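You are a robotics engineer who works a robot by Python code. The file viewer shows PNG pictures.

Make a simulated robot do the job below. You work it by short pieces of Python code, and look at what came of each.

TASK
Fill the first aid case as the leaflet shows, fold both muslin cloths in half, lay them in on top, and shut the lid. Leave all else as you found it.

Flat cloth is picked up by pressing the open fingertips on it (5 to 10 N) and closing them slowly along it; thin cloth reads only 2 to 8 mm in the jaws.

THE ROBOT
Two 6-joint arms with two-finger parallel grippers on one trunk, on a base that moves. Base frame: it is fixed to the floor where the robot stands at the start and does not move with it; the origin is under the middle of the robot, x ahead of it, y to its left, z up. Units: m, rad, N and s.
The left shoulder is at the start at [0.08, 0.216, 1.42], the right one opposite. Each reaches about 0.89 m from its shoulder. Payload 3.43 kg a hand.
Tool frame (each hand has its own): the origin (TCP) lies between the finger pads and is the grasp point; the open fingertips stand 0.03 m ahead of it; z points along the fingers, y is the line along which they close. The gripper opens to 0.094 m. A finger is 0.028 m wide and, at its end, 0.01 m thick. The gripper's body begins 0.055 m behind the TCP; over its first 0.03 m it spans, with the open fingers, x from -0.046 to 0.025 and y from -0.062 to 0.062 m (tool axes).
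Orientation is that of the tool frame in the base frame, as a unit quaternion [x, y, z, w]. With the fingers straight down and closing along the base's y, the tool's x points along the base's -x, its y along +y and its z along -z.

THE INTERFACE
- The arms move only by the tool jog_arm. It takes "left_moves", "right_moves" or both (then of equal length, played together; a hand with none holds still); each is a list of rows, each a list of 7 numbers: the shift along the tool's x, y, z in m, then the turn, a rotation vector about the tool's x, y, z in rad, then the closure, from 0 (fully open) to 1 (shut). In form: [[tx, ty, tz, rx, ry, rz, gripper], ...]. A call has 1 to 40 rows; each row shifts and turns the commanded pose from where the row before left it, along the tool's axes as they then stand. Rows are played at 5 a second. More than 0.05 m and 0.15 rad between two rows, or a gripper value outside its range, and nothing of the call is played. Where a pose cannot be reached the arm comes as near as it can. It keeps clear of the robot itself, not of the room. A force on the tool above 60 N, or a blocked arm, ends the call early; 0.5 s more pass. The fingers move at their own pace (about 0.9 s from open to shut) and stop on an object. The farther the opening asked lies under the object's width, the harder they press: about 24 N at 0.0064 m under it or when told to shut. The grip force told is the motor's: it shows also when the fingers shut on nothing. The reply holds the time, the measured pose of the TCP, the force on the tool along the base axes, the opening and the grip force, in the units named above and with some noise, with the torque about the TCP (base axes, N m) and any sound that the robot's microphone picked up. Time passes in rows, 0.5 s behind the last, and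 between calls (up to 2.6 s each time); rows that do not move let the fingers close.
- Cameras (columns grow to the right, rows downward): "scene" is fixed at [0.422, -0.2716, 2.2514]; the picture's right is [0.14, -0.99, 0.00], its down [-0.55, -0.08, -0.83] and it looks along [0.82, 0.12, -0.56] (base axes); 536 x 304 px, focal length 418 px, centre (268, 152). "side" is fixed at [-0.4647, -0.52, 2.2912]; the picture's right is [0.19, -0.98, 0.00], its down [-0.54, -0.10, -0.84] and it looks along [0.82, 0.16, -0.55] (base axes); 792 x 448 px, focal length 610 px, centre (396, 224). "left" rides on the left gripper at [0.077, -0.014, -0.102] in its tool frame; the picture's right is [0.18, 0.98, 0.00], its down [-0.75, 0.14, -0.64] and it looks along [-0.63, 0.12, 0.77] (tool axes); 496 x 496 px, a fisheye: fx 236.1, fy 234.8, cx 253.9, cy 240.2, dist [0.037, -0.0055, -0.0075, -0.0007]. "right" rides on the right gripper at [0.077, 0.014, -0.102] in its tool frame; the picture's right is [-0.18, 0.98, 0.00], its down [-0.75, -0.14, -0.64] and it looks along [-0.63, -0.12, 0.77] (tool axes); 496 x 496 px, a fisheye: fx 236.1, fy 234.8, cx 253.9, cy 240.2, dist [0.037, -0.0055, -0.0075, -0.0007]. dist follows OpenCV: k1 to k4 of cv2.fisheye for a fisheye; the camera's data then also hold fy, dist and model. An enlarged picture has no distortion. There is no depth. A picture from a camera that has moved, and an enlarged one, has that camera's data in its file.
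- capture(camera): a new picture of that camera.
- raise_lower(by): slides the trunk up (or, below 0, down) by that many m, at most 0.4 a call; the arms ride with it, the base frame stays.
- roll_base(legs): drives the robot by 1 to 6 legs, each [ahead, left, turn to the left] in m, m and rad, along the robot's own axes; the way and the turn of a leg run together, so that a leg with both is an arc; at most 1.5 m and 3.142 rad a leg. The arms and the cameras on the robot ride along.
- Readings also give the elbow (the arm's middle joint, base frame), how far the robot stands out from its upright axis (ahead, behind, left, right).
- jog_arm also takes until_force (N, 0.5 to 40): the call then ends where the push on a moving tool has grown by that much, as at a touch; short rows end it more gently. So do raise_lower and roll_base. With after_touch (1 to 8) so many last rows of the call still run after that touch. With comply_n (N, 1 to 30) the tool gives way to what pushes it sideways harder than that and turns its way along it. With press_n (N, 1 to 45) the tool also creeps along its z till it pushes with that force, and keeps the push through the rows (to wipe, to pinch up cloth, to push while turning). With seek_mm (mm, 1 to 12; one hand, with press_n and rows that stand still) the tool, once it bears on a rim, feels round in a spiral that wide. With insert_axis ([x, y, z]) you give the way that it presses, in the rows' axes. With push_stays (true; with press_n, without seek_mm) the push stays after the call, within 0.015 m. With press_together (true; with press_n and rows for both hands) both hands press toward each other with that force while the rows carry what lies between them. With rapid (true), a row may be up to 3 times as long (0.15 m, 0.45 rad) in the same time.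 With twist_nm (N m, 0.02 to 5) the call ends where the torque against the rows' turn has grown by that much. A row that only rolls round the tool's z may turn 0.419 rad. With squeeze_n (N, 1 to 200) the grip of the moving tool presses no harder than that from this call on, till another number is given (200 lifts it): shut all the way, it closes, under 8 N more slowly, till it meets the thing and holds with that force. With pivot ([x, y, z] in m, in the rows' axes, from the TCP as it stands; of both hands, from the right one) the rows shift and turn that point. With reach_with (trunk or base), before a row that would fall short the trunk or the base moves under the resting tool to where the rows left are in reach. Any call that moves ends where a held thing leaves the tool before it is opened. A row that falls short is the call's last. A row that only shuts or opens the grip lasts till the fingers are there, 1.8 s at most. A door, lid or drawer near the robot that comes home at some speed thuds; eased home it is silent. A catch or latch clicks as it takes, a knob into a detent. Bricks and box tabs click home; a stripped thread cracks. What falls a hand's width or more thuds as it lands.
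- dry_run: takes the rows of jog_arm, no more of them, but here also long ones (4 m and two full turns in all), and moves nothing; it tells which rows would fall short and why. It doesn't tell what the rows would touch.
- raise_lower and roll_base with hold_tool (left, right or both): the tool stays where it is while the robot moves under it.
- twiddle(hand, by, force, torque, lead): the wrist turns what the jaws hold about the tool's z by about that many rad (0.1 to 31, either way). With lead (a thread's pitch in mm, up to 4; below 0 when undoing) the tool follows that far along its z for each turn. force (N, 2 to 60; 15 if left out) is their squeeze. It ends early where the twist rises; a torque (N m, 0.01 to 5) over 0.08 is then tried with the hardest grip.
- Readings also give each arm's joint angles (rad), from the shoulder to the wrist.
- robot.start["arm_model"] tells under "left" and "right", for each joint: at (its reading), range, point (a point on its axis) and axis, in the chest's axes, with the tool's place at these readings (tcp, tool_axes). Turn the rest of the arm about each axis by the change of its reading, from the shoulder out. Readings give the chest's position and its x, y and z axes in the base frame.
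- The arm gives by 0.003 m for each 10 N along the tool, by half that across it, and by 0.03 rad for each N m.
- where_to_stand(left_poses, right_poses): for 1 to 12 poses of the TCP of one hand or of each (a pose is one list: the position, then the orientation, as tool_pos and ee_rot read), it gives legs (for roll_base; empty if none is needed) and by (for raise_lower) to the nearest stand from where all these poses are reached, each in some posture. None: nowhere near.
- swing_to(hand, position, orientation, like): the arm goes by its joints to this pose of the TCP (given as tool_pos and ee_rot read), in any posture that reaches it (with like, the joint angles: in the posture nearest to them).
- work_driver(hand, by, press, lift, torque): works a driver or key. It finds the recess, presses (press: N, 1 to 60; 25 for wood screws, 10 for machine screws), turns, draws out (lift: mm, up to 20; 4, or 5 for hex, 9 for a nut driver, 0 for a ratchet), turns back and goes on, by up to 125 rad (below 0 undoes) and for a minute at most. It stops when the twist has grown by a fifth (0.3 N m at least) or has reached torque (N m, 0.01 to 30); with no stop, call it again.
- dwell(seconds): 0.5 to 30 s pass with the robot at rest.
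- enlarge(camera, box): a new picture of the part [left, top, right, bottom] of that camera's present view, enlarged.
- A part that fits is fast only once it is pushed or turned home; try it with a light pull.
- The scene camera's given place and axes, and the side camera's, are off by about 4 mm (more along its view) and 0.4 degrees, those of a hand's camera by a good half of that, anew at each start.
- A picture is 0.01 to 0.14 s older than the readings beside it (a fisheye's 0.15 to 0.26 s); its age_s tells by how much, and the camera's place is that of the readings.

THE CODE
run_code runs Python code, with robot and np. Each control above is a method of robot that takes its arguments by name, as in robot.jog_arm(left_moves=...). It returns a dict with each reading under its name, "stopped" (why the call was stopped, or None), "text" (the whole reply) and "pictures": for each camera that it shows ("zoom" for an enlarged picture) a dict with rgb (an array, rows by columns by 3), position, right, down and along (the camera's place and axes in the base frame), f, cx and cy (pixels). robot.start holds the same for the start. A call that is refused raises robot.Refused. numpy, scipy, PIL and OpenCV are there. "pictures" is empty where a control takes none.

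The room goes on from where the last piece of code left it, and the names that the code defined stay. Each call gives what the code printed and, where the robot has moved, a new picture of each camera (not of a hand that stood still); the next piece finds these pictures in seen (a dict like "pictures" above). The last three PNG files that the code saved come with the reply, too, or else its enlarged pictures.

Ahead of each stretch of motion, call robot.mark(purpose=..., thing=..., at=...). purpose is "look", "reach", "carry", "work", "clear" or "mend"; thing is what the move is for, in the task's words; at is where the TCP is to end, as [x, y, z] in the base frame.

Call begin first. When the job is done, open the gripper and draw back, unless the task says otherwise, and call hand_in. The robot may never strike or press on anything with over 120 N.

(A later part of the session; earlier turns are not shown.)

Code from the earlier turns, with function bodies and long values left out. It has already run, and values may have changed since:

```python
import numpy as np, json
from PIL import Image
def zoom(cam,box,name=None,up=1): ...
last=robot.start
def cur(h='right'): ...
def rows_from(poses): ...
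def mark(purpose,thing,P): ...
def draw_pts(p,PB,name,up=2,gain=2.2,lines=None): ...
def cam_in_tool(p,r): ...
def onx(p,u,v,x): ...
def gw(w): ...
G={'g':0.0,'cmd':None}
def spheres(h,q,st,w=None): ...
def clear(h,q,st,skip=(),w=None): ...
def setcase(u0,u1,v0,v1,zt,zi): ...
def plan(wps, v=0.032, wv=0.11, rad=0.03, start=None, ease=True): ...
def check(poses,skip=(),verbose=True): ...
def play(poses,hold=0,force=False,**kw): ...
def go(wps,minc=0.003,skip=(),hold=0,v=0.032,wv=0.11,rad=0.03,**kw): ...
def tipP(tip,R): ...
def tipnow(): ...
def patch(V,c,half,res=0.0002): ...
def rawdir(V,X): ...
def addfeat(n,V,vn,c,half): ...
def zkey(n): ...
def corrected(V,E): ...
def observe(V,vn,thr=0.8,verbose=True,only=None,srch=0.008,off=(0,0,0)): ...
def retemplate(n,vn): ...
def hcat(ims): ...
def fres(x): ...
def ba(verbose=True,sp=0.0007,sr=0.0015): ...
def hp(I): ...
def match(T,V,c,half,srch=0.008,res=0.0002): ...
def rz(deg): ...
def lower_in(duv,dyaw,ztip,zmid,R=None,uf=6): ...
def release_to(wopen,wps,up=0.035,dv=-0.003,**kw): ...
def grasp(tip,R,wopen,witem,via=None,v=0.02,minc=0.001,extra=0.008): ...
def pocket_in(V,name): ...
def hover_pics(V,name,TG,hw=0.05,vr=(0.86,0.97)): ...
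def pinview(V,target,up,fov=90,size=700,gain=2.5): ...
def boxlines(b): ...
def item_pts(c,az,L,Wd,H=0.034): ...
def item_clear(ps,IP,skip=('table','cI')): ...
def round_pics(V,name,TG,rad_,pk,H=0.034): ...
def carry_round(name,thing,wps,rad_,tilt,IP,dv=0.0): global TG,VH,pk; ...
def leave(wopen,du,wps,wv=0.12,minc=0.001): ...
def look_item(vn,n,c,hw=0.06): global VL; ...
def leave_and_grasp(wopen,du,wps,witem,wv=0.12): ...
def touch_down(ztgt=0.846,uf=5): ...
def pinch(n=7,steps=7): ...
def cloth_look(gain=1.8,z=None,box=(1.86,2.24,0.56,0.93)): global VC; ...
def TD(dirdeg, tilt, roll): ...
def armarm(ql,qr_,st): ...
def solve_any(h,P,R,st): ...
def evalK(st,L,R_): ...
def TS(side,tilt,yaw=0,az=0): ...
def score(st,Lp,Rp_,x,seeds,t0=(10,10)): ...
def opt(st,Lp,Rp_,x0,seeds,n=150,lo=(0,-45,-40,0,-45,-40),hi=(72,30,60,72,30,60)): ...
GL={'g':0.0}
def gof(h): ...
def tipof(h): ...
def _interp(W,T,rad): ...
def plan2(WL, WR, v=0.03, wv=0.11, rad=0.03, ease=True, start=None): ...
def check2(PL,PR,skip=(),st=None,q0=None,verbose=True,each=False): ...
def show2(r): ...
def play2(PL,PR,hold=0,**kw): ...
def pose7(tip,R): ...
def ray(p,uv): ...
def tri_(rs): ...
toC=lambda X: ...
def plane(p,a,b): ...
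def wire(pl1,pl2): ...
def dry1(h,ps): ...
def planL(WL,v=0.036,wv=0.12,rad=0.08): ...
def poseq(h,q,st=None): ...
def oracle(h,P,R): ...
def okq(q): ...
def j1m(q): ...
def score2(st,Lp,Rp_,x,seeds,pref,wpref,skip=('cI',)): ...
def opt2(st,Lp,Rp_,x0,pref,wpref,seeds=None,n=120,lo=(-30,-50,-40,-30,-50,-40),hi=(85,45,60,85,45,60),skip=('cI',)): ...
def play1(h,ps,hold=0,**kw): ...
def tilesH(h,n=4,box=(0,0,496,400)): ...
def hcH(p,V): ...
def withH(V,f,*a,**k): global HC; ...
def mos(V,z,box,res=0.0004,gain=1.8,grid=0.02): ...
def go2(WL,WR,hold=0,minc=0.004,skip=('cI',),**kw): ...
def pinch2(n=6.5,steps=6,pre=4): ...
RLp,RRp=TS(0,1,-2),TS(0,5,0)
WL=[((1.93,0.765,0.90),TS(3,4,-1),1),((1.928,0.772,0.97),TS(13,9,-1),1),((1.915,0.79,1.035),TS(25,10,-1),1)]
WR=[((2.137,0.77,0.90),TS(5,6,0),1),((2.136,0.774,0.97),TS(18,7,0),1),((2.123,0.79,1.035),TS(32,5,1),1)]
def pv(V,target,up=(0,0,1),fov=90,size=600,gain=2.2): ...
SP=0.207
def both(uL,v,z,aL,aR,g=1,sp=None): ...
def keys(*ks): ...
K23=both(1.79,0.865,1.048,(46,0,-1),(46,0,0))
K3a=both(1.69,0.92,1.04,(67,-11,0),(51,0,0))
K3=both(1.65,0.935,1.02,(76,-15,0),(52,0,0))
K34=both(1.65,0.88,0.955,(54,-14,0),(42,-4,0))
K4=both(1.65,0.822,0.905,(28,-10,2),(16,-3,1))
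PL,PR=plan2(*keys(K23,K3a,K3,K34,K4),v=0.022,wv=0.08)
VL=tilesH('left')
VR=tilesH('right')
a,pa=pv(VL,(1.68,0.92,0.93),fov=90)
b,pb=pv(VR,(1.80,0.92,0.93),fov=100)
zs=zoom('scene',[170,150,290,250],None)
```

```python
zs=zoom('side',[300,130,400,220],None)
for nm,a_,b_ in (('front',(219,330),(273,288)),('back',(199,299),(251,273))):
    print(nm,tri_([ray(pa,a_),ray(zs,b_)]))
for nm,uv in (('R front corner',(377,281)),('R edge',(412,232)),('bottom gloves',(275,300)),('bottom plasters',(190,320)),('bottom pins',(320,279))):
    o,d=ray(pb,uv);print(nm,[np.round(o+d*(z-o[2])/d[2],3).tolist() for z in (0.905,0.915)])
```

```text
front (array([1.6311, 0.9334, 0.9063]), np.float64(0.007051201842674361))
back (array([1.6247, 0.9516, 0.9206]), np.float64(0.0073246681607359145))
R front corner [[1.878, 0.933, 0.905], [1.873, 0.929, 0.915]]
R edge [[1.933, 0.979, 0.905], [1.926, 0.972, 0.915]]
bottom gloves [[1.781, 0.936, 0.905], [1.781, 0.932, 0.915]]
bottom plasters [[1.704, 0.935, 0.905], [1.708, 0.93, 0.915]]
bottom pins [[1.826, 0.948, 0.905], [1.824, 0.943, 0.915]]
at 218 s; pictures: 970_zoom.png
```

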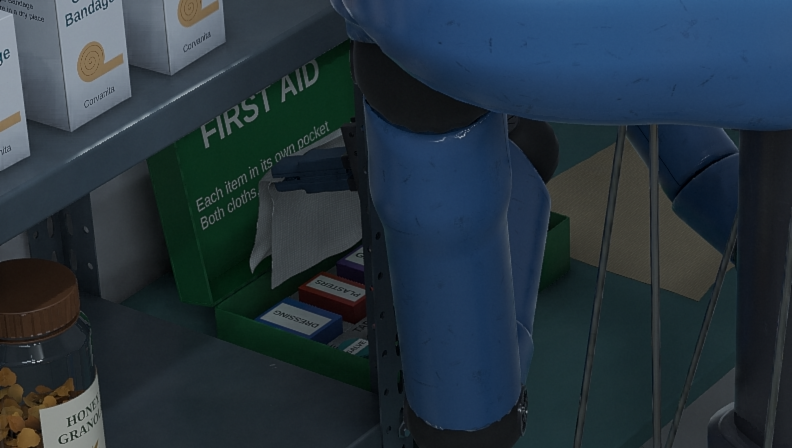

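```python
K3b=both(1.648,0.934,1.002,(74,-16,0),(51,0,0));K34=both(1.646,0.875,0.945,(53,-15,0),(41,-4,0));K4=both(1.646,0.822,0.903,(28,-11,2),(16,-3,1))
mark('carry','white muslin cloth',tipP(K4[0][0],K4[0][1]))
r=go2(*keys(K3b,K34,K4),hold=2,v=0.014,wv=0.07,rad=0.01)
VL=tilesH('left');VR=tilesH('right')
CB=(1.56,1.92,0.77,0.99)
im=Image.new('RGB',(900,1100));im.paste(mos(VL,0.889,CB,gain=2.4),(0,0));im.paste(mos(VR,0.889,CB,gain=2.4),(0,550));im.save('a.png')
zs=zoom('side',[300,130,400,220],None);draw_pts(zs,None,'b.png',up=1)
```

```text
rows 16 arm-arm (0.034, 6) max step [array([0.012, 0.067]), array([0.012, 0.066])]
left ik 0.0002 (0.012, 'cF:finger', 16) jm 0.09 q [-0.66  0.13  1.88 -0.56 -1.92 -0.62]
right ik 0.0002 (0.019, 'cF:finger', 16) jm 0.21 q [-0.13  0.24  1.81  0.14 -1.79  1.3 ]
stopped None t 221.4 st [ 1.5148  0.3733 65.374   1.3597]
left tip [1.6458 0.8231 0.9026] z [-0.2039  0.4638 -0.8622] y [-0.0289  0.8774  0.4788] F [0.2614 0.9652 1.    ] w 0.0019 g 23.5 q [-0.66   0.126  1.883 -0.564 -1.911 -0.62 ]
right tip [1.8528 0.8224 0.9024] z [-0.0608  0.2785 -0.9585] y [-0.0148  0.9599  0.2798] F [-2.4871  0.8394  0.2   ] w 0.0019 g 24.2 q [-0.133  0.234  1.812  0.143 -1.789  1.299]
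at 221 s; pictures: scene, right, left, side, a.png, b.png
```

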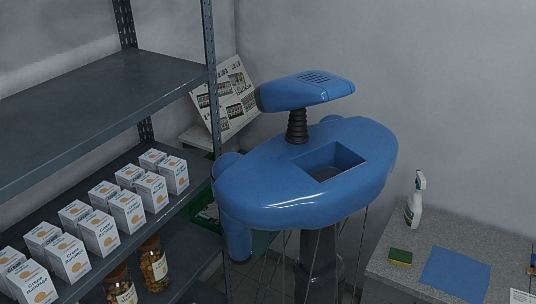

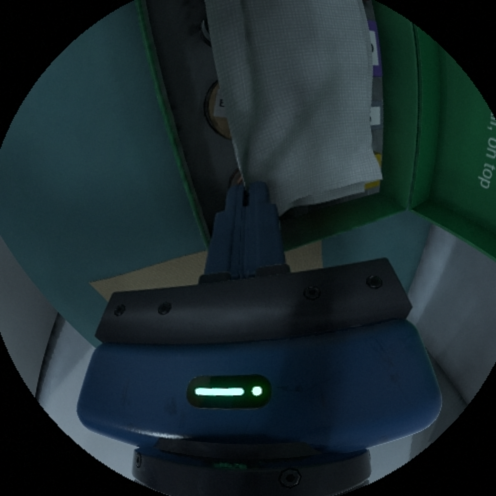

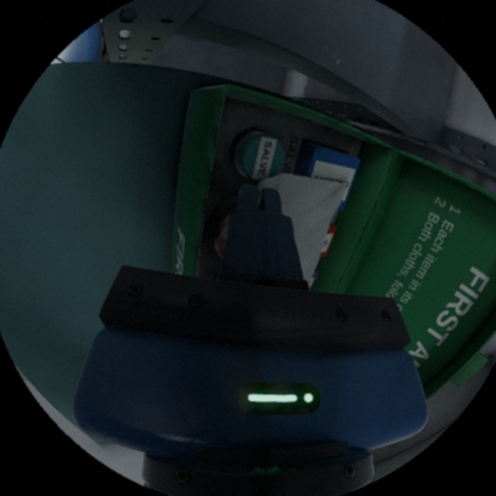

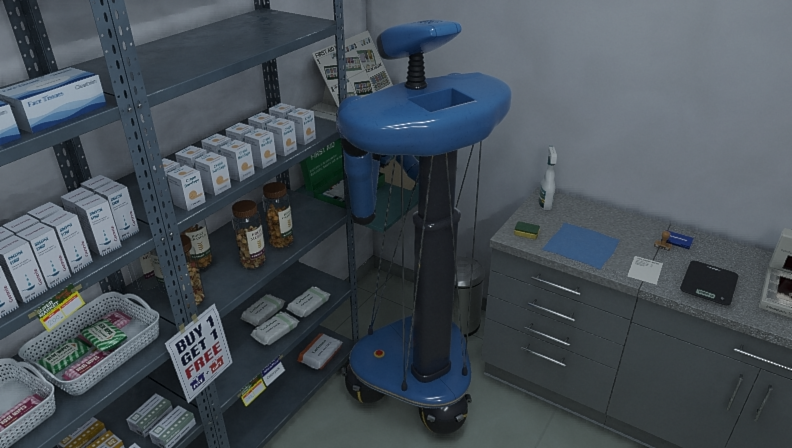

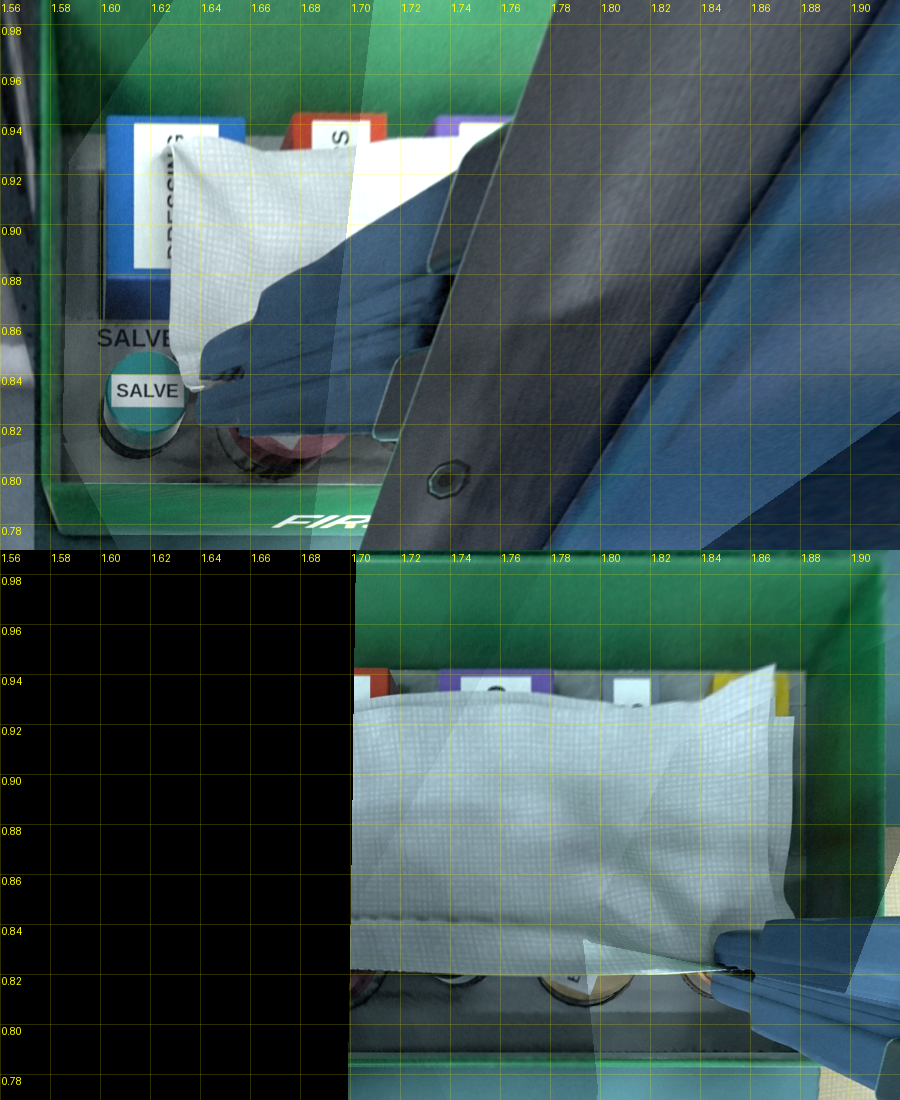

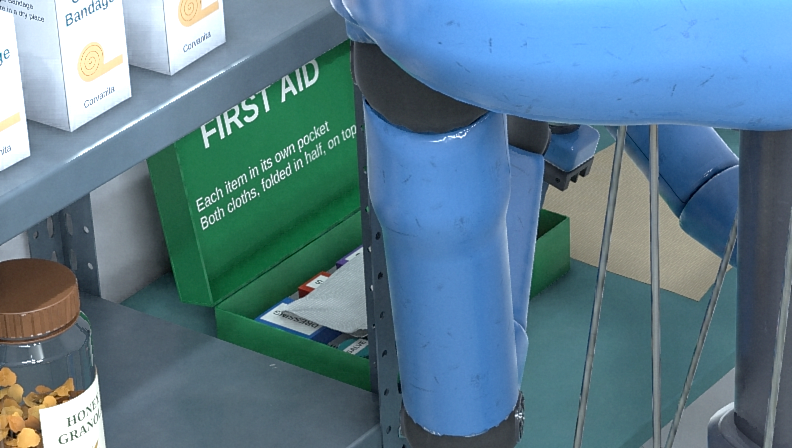

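```python
def rel2(w=0.014,d=(0,-0.016,0.026),rest=()):
    tl,tr=tipof('left'),tipof('right');Rl,Rr=cur('left')[1],cur('right')[1];g=gw(w);d=np.array(d)
    A=[(cur('left')[0],Rl,GL['g']),(cur('left')[0],Rl,g)];B=[(cur('right')[0],Rr,G['g']),(cur('right')[0],Rr,g)]
    WL,WR=keys(*rest)
    PL,PR=plan2([(tl+d,Rl,g)]+WL,[(tr+d,Rr,g)]+WR,v=[0.012]+[0.03]*len(rest),wv=0.1,rad=0.02,start=[(tl,Rl,g),(tr,Rr,g)])
    return A+PL[1:],B+PR[1:]
PL,PR=rel2(rest=[both(1.68,0.79,0.97,(30,-5,0),(20,0,0),gw(0.024))])
e,c,aa,_=check2(PL,PR,skip=('cI',));t=robot.dry_run(left_moves=rows_from(PL),right_moves=rows_from(PR))['text'];print(t[:200])
if e<0.002 and c>0.003 and aa>0.02 and t.startswith('every'):
    mark('clear','white muslin cloth',PL[-1][0]);play2(PL,PR,hold=2)
    VL=tilesH('left');VR=tilesH('right')
    im=Image.new('RGB',(900,1100));im.paste(mos(VL,0.889,CB,gain=2.2),(0,0));im.paste(mos(VR,0.889,CB,gain=2.2),(0,550));im.save('a.png')
```

```text
rows 8 arm-arm (0.038, 0) max step [array([0.025, 0.057]), array([0.025, 0.042])]
left ik 0.0081 (0.006, 'cF:finger', 1) jm 0.00 q [-0.77  0.18  2.05 -0.58 -2.01 -0.67]
right ik 0.0002 (0.009, 'cF:finger', 3) jm 0.06 q [-0.05  0.22  2.05  0.14 -1.94  1.26]
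left hand would fall short: row 7 (row 7: joint 5 at its end (1 is at the shoulder); short by 0.018 m and 0.035 rad; the last pose is in reach with the trunk moved by 0.05 m; with reach_with the robot
at 221 s; pictures: scene, side
```

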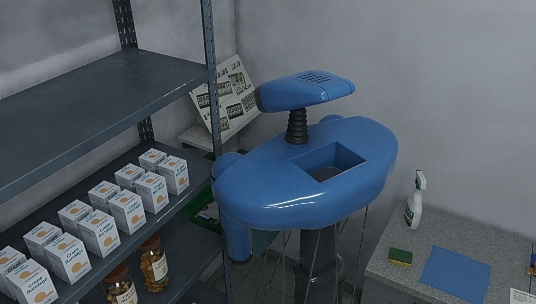

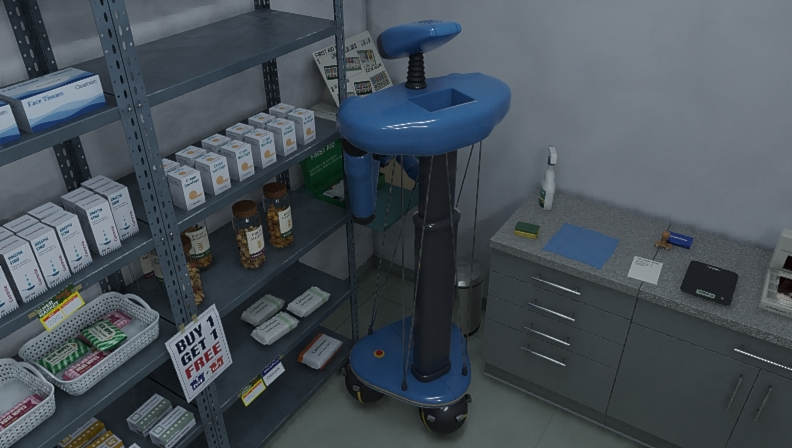

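```python
def rel2(k1,rest=(),w=0.014):
    tl,tr=tipof('left'),tipof('right');Rl,Rr=cur('left')[1],cur('right')[1];g=gw(w)
    A=[(cur('left')[0],Rl,GL['g']),(cur('left')[0],Rl,g)];B=[(cur('right')[0],Rr,G['g']),(cur('right')[0],Rr,g)]
    PL,PR=plan2(*keys(k1,*rest),v=[0.012]+[0.03]*len(rest),wv=0.1,rad=0.02,start=[(tl,Rl,g),(tr,Rr,g)])
    return A+PL[1:],B+PR[1:]
PL,PR=rel2(both(1.648,0.809,0.929,(32,-8,2),(17,-1,1),gw(0.014)),rest=[both(1.73,0.80,0.96,(28,5,0),(18,5,0),gw(0.024))])
e,c,aa,_=check2(PL,PR,skip=('cI',));t=robot.dry_run(left_moves=rows_from(PL),right_moves=rows_from(PR))['text'];print(t[:200])
if e<0.002 and c>0.003 and aa>0.02 and t.startswith('every'):
    mark('clear','white muslin cloth',PL[-1][0]);play2(PL,PR,hold=2)
    VL=tilesH('left');VR=tilesH('right')
    im=Image.new('RGB',(900,1100));im.paste(mos(VL,0.889,CB,gain=2.2),(0,0));im.paste(mos(VR,0.889,CB,gain=2.2),(0,550));im.save('a.png')
```

```text
rows 9 arm-arm (0.038, 0) max step [array([0.025, 0.077]), array([0.026, 0.034])]
left ik 0.0002 (0.006, 'cF:finger', 1) jm 0.08 q [-0.73  0.2   1.99 -0.43 -1.87 -0.62]
right ik 0.0002 (0.01, 'cF:finger', 3) jm 0.11 q [ 0.    0.27  1.94  0.05 -1.89  1.18]
every row is in reach
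stopped None t 224.2 st [ 1.5149  0.3733 65.374   1.3597]
left tip [1.7302 0.8001 0.9599] z [ 0.0803  0.4646 -0.8819] y [-0.0045  0.8849  0.4658] F [0.2992 1.4108 1.    ] w 0.024 g 0.1 q [-0.733  0.208  1.983 -0.428 -1.878 -0.62 ]
right tip [1.9373 0.8004 0.9601] z [ 0.087   0.3075 -0.9475] y [-0.0051  0.9513  0.3083] F [-2.9705  0.4316 -1.1   ] w 0.024 g 0.1 q [ 0.005  0.276  1.941  0.054 -1.897  1.169]
at 224 s; pictures: scene, right, left, side, a.png
```

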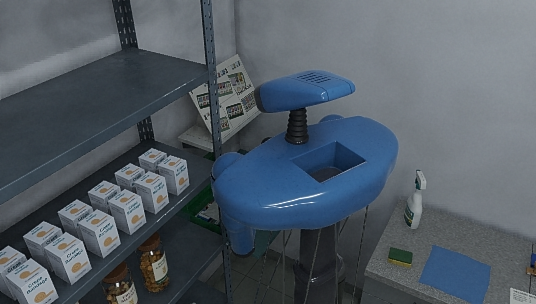

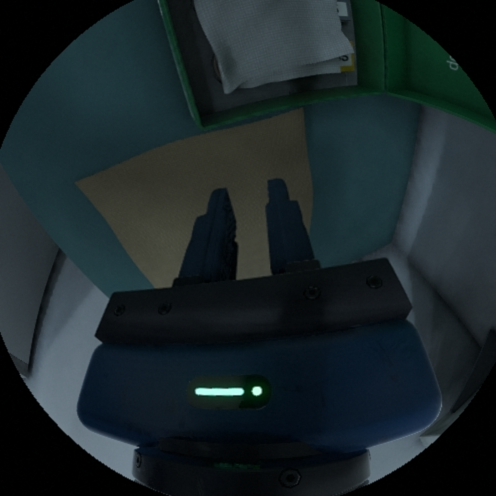

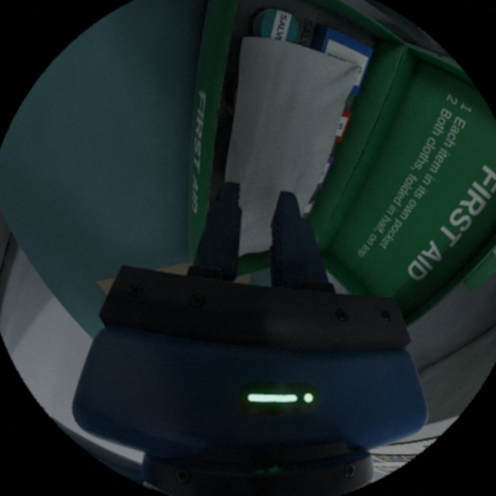

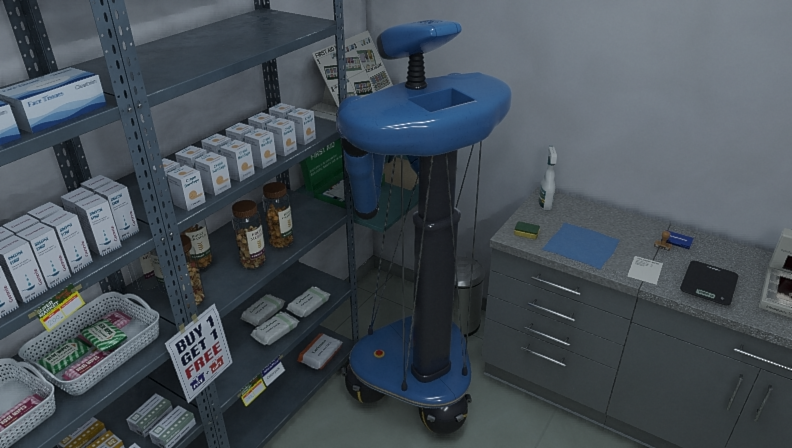

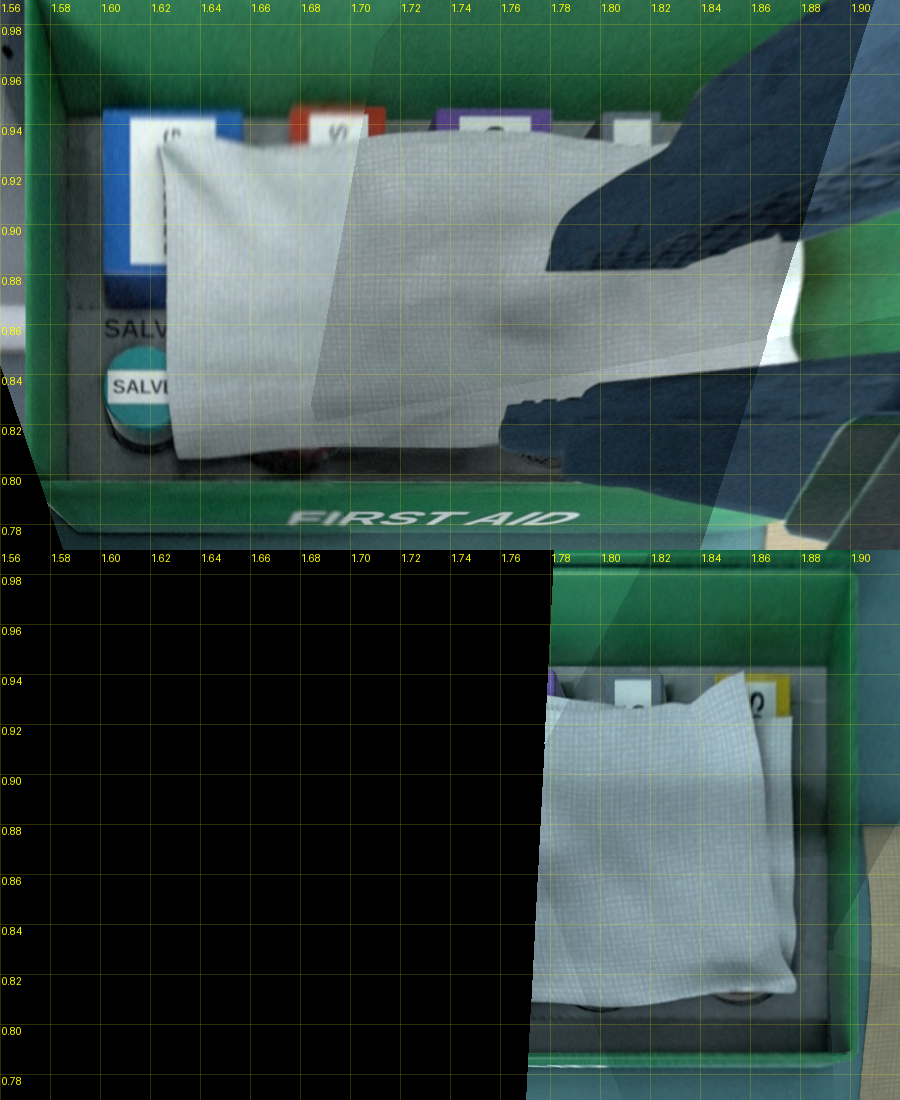

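```python
mark('reach','tan muslin cloth',tipP((1.931,0.776,0.853),RLp))
WL=[((1.925,0.775,0.945),TS(7,5,-1),gw(0.03)),((1.932,0.776,0.885),RLp,gw(0.03))]
WR=[((2.137,0.773,0.945),TS(7,6,0),gw(0.03)),((2.146,0.771,0.885),RRp,gw(0.03))]
r=go2(WL,WR,hold=2,v=0.03,wv=0.09,rad=0.04)
VL=tilesH('left');VR=tilesH('right')
hcat([mos(VL,0.851,(1.86,2.02,0.62,0.93),0.0004,grid=0.01),mos(VR,0.851,(2.04,2.20,0.62,0.93),0.0004,grid=0.01)]).save('a.png')
```

```text
rows 11 arm-arm (0.049, 11) max step [array([0.028, 0.067]), array([0.029, 0.058])]
left ik 0.0001 (0.018, 'cR:finger', 11) jm 0.12 q [-0.75  0.9   0.64  0.01 -1.53 -0.43]
right ik 0.0002 (0.053, 'cR:finger', 0) jm 0.10 q [ 0.31  0.64  1.14 -0.07 -1.72  0.82]
stopped None t 226.9 st [ 1.5149  0.3731 65.3699  1.3597]
left tip [1.9315 0.775  0.8849] z [ 0.0191 -0.0049 -0.9998] y [ 0.0421  0.9991 -0.0041] F [-0.0929 -0.037   0.9   ] w 0.03 g 0.0 q [-0.745  0.897  0.656  0.012 -1.538 -0.438]
right tip [2.1459 0.7702 0.885 ] z [ 0.0906  0.0051 -0.9959] y [0.0014 1.     0.0052] F [-0.3692  1.4676 -0.2   ] w 0.03 g 0.1 q [ 0.314  0.63   1.154 -0.063 -1.717  0.817]
at 227 s; pictures: scene, right, left, side, a.png
```

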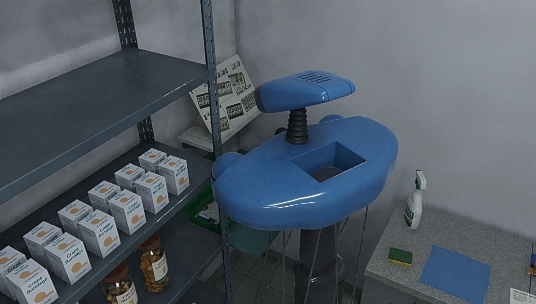

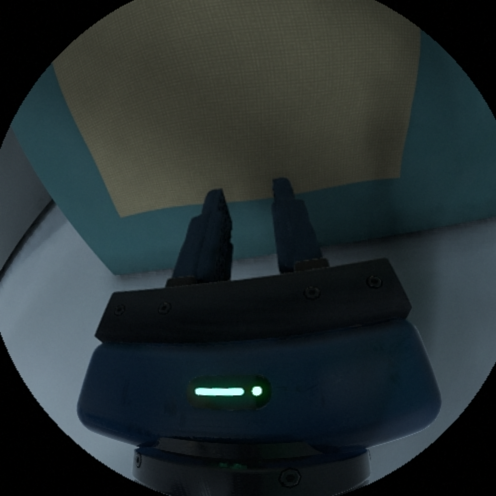

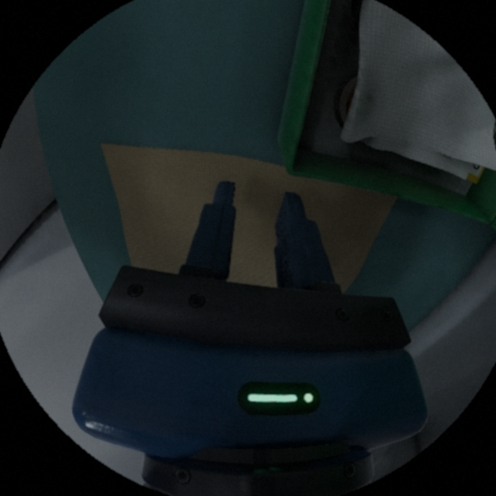

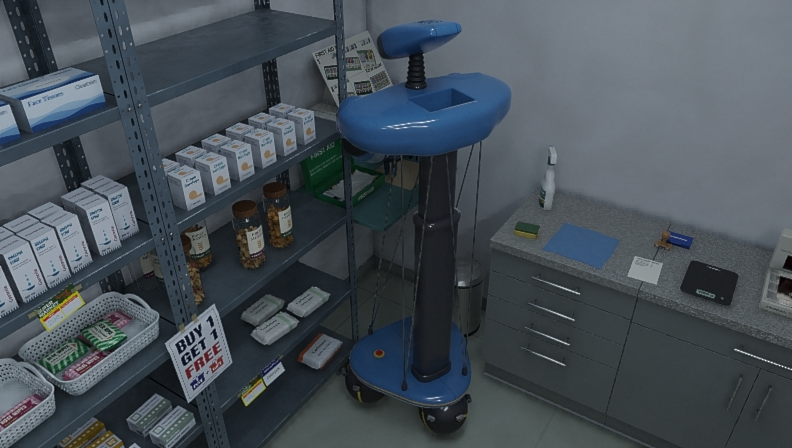

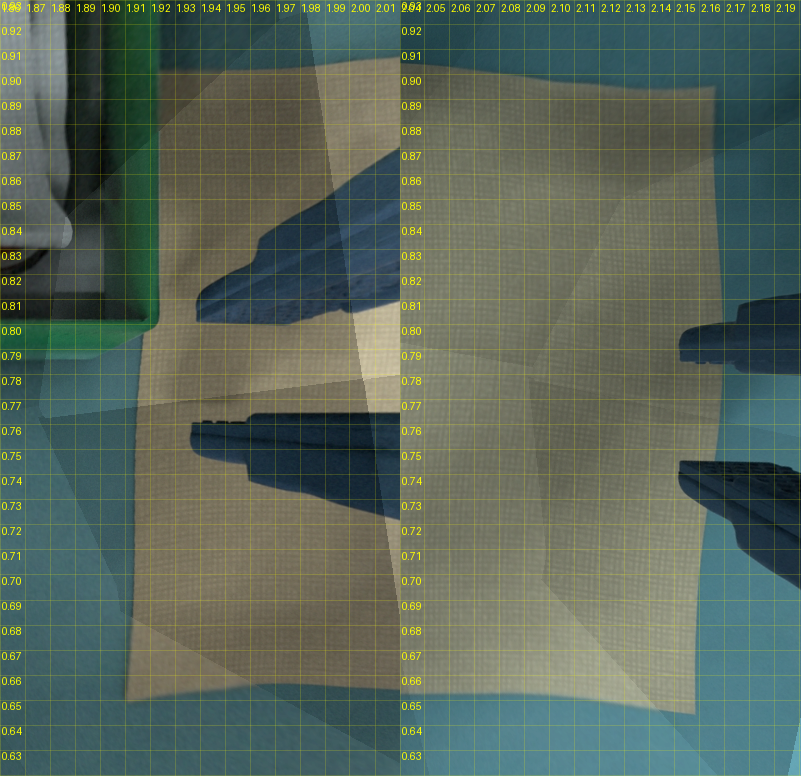

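```python
mark('reach','tan muslin cloth',tipP((1.933,0.775,0.852),RLp))
r=go2([((1.933,0.775,0.855),RLp,gw(0.03))],[((2.148,0.770,0.855),RRp,gw(0.03))],v=0.012,wv=0.07)
if r is not None and r['stopped'] is None:
    mark('work','tan muslin cloth',tipP((1.933,0.775,0.851),RLp));pinch2()
```

```text
rows 5 arm-arm (0.049, 0) max step [array([0.01 , 0.003]), array([0.01 , 0.002])]
left ik 0.0002 (0.017, 'cR:finger', 1) jm 0.39 q [-0.75  0.96  0.43  0.01 -1.37 -0.43]
right ik 0.0002 (0.056, 'wallu:hand', 4) jm 0.29 q [ 0.32  0.64  1.05 -0.06 -1.62  0.82]
stopped None t 228.7 st [ 1.515   0.3732 65.374   1.3597]
left tip [1.9325 0.7752 0.8553] z [ 0.0138  0.0024 -0.9999] y [0.0318 0.9995 0.0029] F [0.5574 0.222  0.5   ] w 0.03 g 0.1 q [-0.749  0.958  0.442  0.002 -1.382 -0.426]
right tip [2.1481 0.7702 0.855 ] z [ 0.0846 -0.0062 -0.9964] y [ 0.0019  1.     -0.0061] F [-0.4818  0.6692  0.    ] w 0.03 g 0.2 q [ 0.316  0.639  1.042 -0.068 -1.628  0.82 ]
stopped None t 232.9 st [ 1.5134  0.3717 65.3699  1.3597]
left tip [1.9332 0.7745 0.8509] z [ 0.02    0.0015 -0.9998] y [0.0318 0.9995 0.0021] F [-1.1905 -1.3352  7.9   ] w 0.0 g 19.0 q [-0.747  1.002  0.33   0.007 -1.316 -0.428]
right tip [2.1486 0.77   0.8527] z [ 0.0847  0.004  -0.9964] y [0.0015 1.     0.0041] F [-1.1683  1.0417  5.4   ] w 0.0019 g 24.1 q [ 0.319  0.641  1.028 -0.061 -1.609  0.819]
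at 233 s; pictures: scene, right, left, side
```

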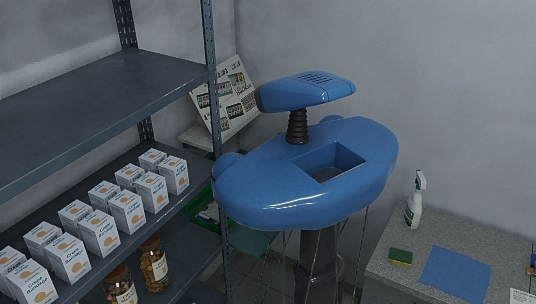

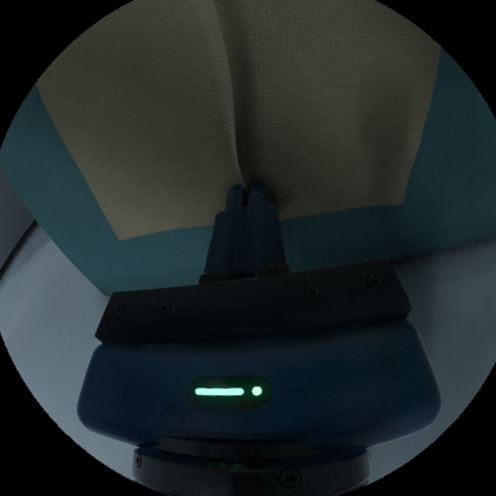

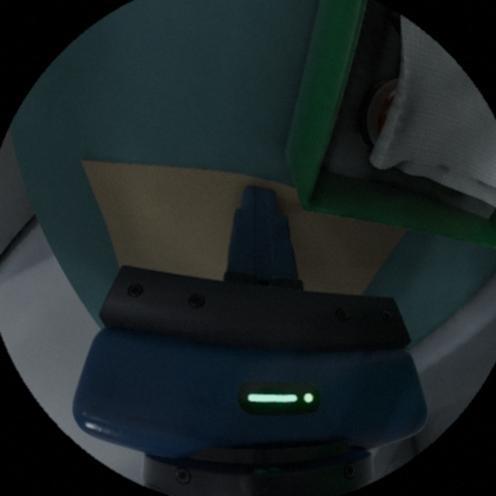

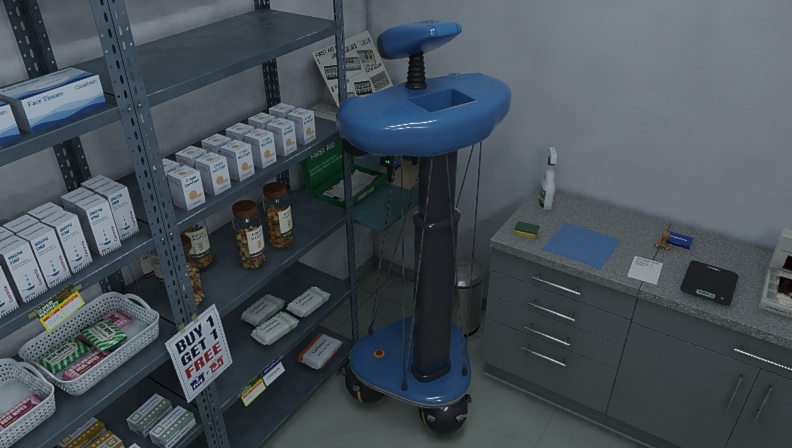

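```python
VL=tilesH('left');VR=tilesH('right')
hcat([mos(VL,0.851,(1.86,2.02,0.62,0.93),0.0004,grid=0.01),mos(VR,0.851,(2.0,2.20,0.62,0.93),0.0004,grid=0.01)]).save('a.png')
z=zoom('left',[200,140,320,260]);draw_pts(z,None,'b.png',up=2,gain=3)
print(last['text'])
```

```text
t: 232.9
left_tool_pos: [2.082, 0.0045, 0.8809]
left_ee_rot: [0.204, 0.979, -0.001, 0.01]
left_force: [-1.6, -0.8, 7.9]
left_mean force: [-1.08, 0.18, 5.67]
left_moment: [0.12, 0.2, 0.07]
left_width: 0.0
left_grasp_force: 19.0
left_joint angles: [-0.747, 1.002, 0.0, 0.33, 0.007, -1.316, -0.428]
left_elbow: [1.78, 0.002, 1.196]
right_tool_pos: [2.2786, -0.0788, 0.8826]
right_ee_rot: [0.189, 0.981, -0.006, 0.042]
right_force: [-0.7, 1.4, 5.4]
right_mean force: [-1.21, 0.56, 5.5]
right_moment: [-0.1, 0.07, 0.12]
right_width: 0.0019
right_grasp_force: 24.1
right_joint angles: [0.319, 0.641, 0.0, 1.028, -0.061, -1.609, 0.819]
right_elbow: [1.974, -0.209, 1.092]
left joints allow a turn about the tool's z of: [2.443, -3.316]
right joints allow a turn about the tool's z of: [2.094, -3.84]
trunk travel left (down, up): [-0.691, 0.149]
robot x, y, heading: [1.5438, -0.2113, 0.758]
stands out: [0.68, 0.37, 0.33, 0.45]
chest position: [1.5435, -0.2146, 1.3597]
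chest axes: [[0.7235, 0.6903, 0.0014], [-0.6903, 0.7235, -0.0006], [-0.0014, -0.0005, 1.0]]
at 233 s; pictures: a.png, b.png
```

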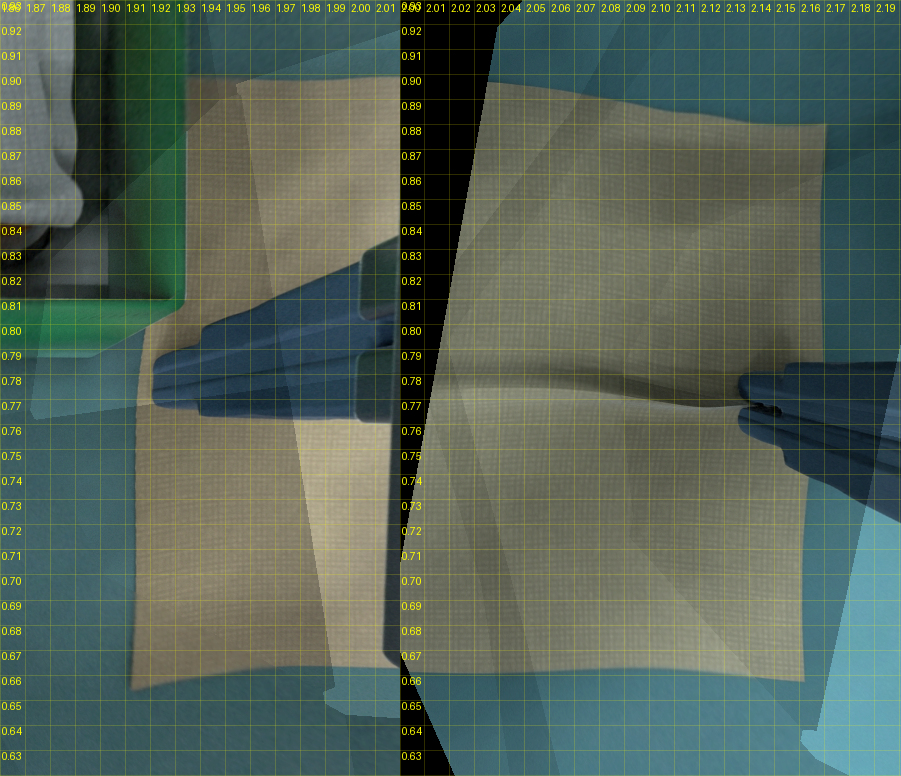

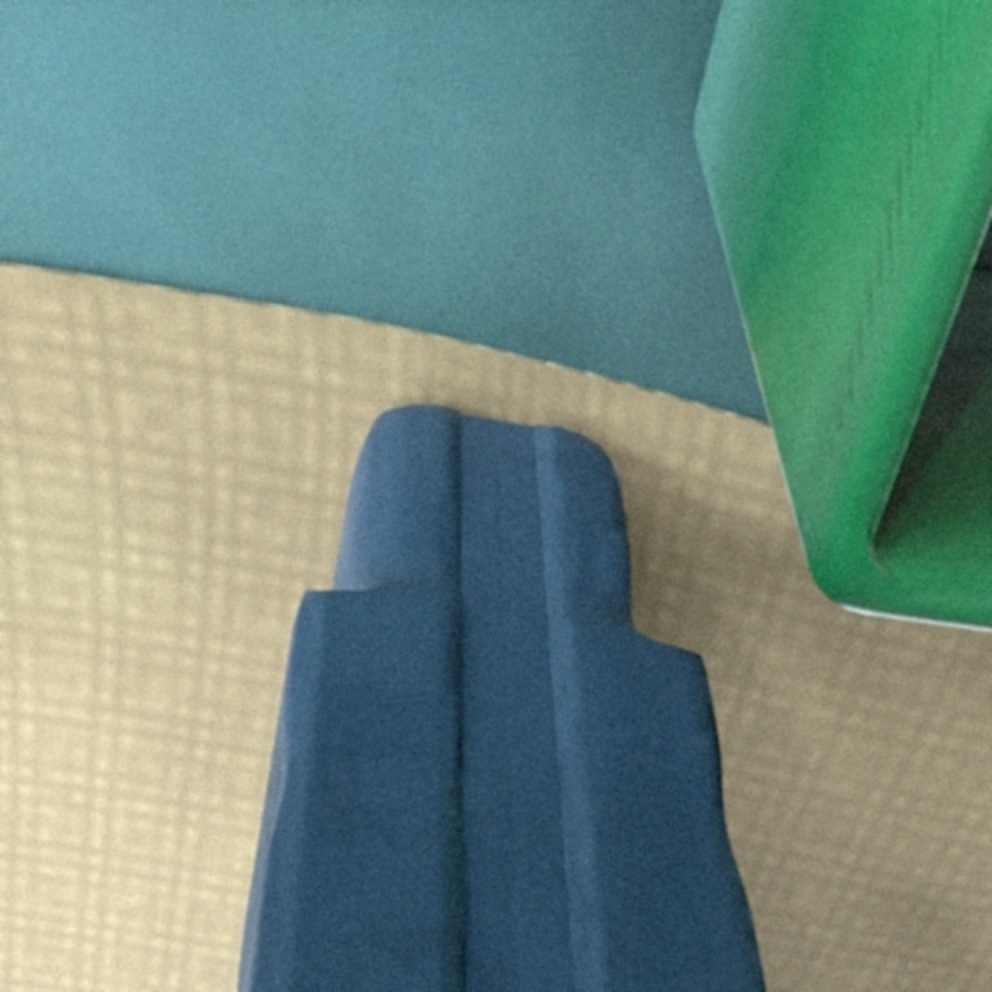

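```python
RL2=TS(0,5,-2);t=tipof('left');P,R=cur('left')
ps=[(P,R,1.0),(P+[0,0,0.008],R,1.0),(tipP((1.934,0.776,0.860),RL2),RL2,gw(0.034)),(tipP((1.934,0.776,0.859),RL2),RL2,gw(0.034)),(tipP((1.934,0.776,0.857),RL2),RL2,gw(0.034)),(tipP((1.934,0.776,0.855),RL2),RL2,gw(0.034))]
check2(ps,[(*cur('right'),1.0)]*len(ps))
mark('mend','tan muslin cloth',tipP((1.934,0.776,0.851),RL2))
play1('left',ps)
g0=GL['g'];rows=[[0,0,0,0,0,0,float(g0)]]*6+[[0,0,0,0,0,0,float(g)] for g in np.linspace(g0,1,9)[1:]]+[[0,0,0,0,0,0,1.0]]*2
r=robot.jog_arm(left_moves=rows,press_n=8);GL['g']=1.0;show2(r)
```

```text
rows 5 arm-arm (0.051, 0) max step [array([0.008, 0.067]), array([0., 0.])]
left ik 0.0001 (0.017, 'cR:finger', 5) jm 0.29 q [-0.73  0.86  0.62  0.04 -1.41 -0.45]
right ik 0.0000 (0.055, 'wallu:hand', 0) jm 0.40 q [ 0.32  0.64  1.03 -0.06 -1.61  0.82]
stopped None t 234.2 st [ 1.5137  0.3724 65.374   1.3597]
left tip [1.9333 0.7762 0.852 ] z [ 0.0791 -0.0006 -0.9969] y [0.038  0.9993 0.0025] F [-0.2976 -0.3338  3.1   ] w 0.0341 g 0.1 q [-0.737  0.866  0.607  0.033 -1.401 -0.447]
right tip [2.1486 0.7701 0.8526] z [ 0.0831  0.0016 -0.9965] y [0.0016 1.     0.0018] F [-0.9849 -0.4999  6.    ] w 0.0019 g 23.9 q [ 0.319  0.641  1.03  -0.061 -1.613  0.819]
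stopped None t 242.6 st [ 1.5136  0.3718 65.3699  1.3597]
left tip [1.9343 0.7756 0.8518] z [ 0.0838 -0.0038 -0.9965] y [ 0.0386  0.9993 -0.0006] F [ 0.8707 -1.3755  5.9   ] w 0.0024 g 4.1 q [-0.737  0.871  0.599  0.037 -1.395 -0.449]
right tip [2.1487 0.7701 0.8526] z [ 0.0847  0.004  -0.9964] y [0.0015 1.     0.0041] F [-0.7046  0.6881  5.8   ] w 0.0019 g 24.2 q [ 0.319  0.641  1.03  -0.061 -1.611  0.819]
at 243 s; pictures: scene, left, side
```

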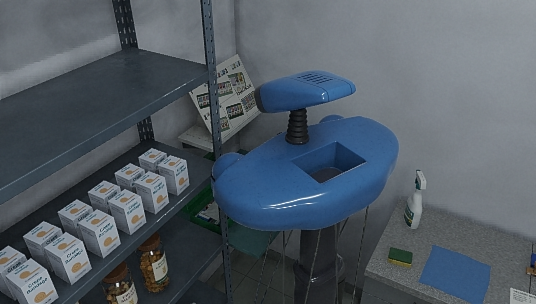

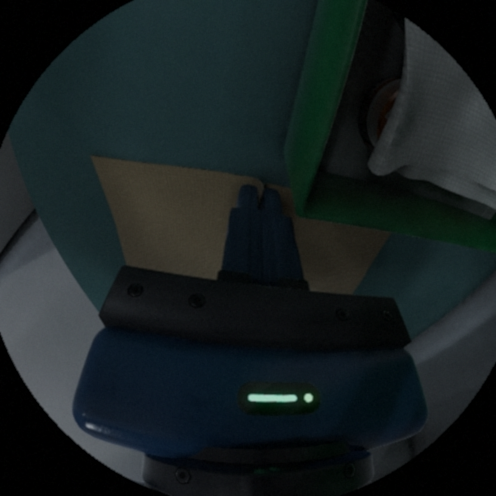

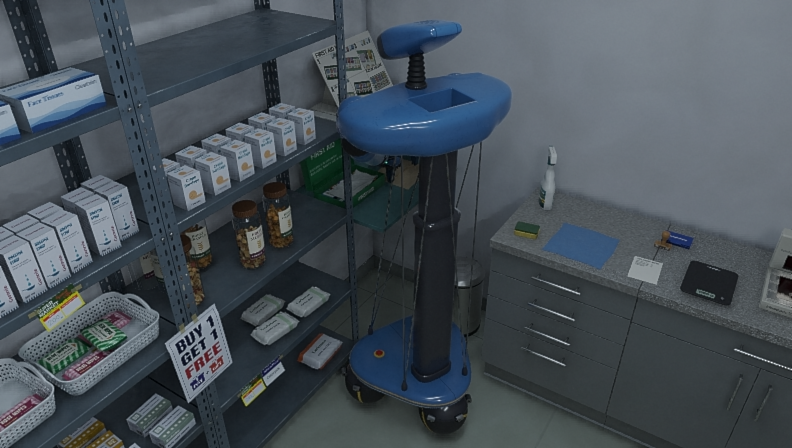

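```python
VL=tilesH('left');VR=tilesH('right')
hcat([mos(VL,0.851,(1.86,2.02,0.62,0.93),0.0004,grid=0.01),mos(VR,0.851,(2.0,2.20,0.62,0.93),0.0004,grid=0.01)]).save('a.png')
z=zoom('left',[200,140,320,260]);draw_pts(z,None,'b.png',up=1,gain=3)
r=robot.capture(camera='left');print(r['text'][:900])
```

```text
taken
at 243 s; pictures: a.png, b.png
```

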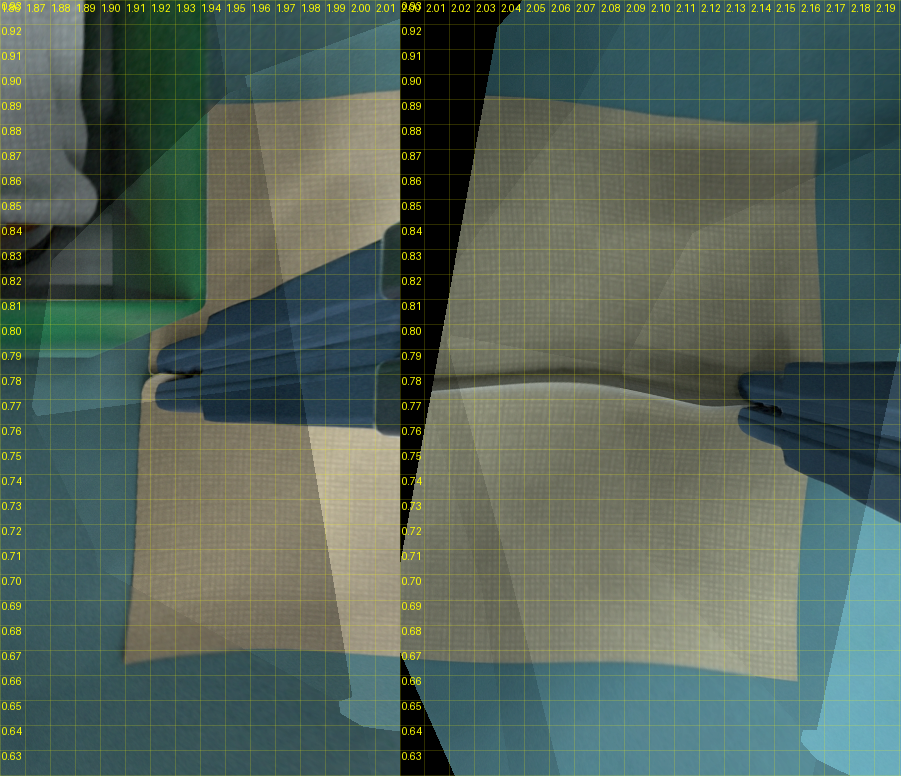

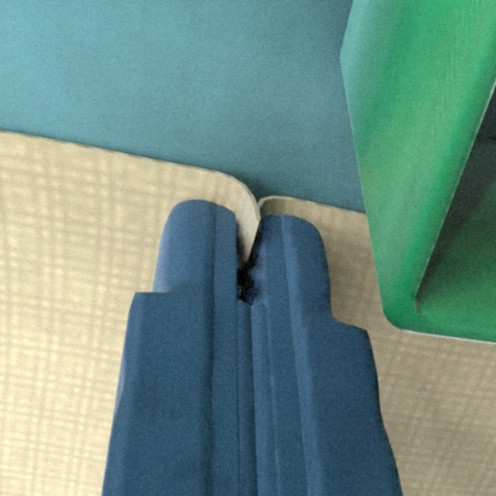

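```python
SP=0.2125
WL=[((1.936,0.776,0.90),TS(3,6,-1),1),((1.932,0.779,0.97),TS(13,9,-1),1),((1.915,0.79,1.04),TS(25,10,-1),1)]
WR=[((2.1495,0.772,0.90),TS(5,6,0),1),((2.145,0.777,0.97),TS(18,7,0),1),((1.915+SP,0.79,1.04),TS(32,5,1),1)]
PL,PR=plan2(WL,WR,v=0.02,wv=0.08);PL=[PL[0]]*2+PL;PR=[PR[0]]*2+PR;e,c,aa,_=check2(PL,PR,skip=('cI',))
mark('work','tan muslin cloth',PL[-1][0])
if e<0.002 and c>0.004:
    play2(PL,PR,hold=3)
    VL=tilesH('left');VR=tilesH('right')
    hcat([pv(VL,(1.98,0.79,0.93),fov=80)[0],pv(VR,(2.06,0.79,0.93),up=(0,1,0.3),fov=100)[0]]).save('a.png')
```

```text
rows 14 arm-arm (0.059, 0) max step [array([0.019, 0.054]), array([0.019, 0.064])]
left ik 0.0001 (0.016, 'cF:finger', 0) jm 0.18 q [-0.85  0.69  1.46 -0.36 -1.82 -0.5 ]
right ik 0.0001 (0.055, 'wallu:hand', 0) jm 0.20 q [ 0.44  0.52  1.74  0.37 -1.8   0.88]
stopped None t 246.1 st [ 1.5151  0.3731 65.374   1.3597]
left tip [1.9151 0.7906 1.036 ] z [ 0.1786  0.4153 -0.892 ] y [0.016  0.9052 0.4246] F [-0.4078  0.4834  0.1   ] w 0.0024 g 4.5 q [-0.848  0.686  1.466 -0.367 -1.819 -0.499]
right tip [2.1276 0.7909 1.0357] z [ 0.081   0.5199 -0.8504] y [-0.0127  0.8537  0.5207] F [-0.9085  0.9298 -0.6   ] w 0.0019 g 24.2 q [ 0.431  0.517  1.742  0.36  -1.803  0.883]
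at 246 s; pictures: scene, right, left, side, a.png
```

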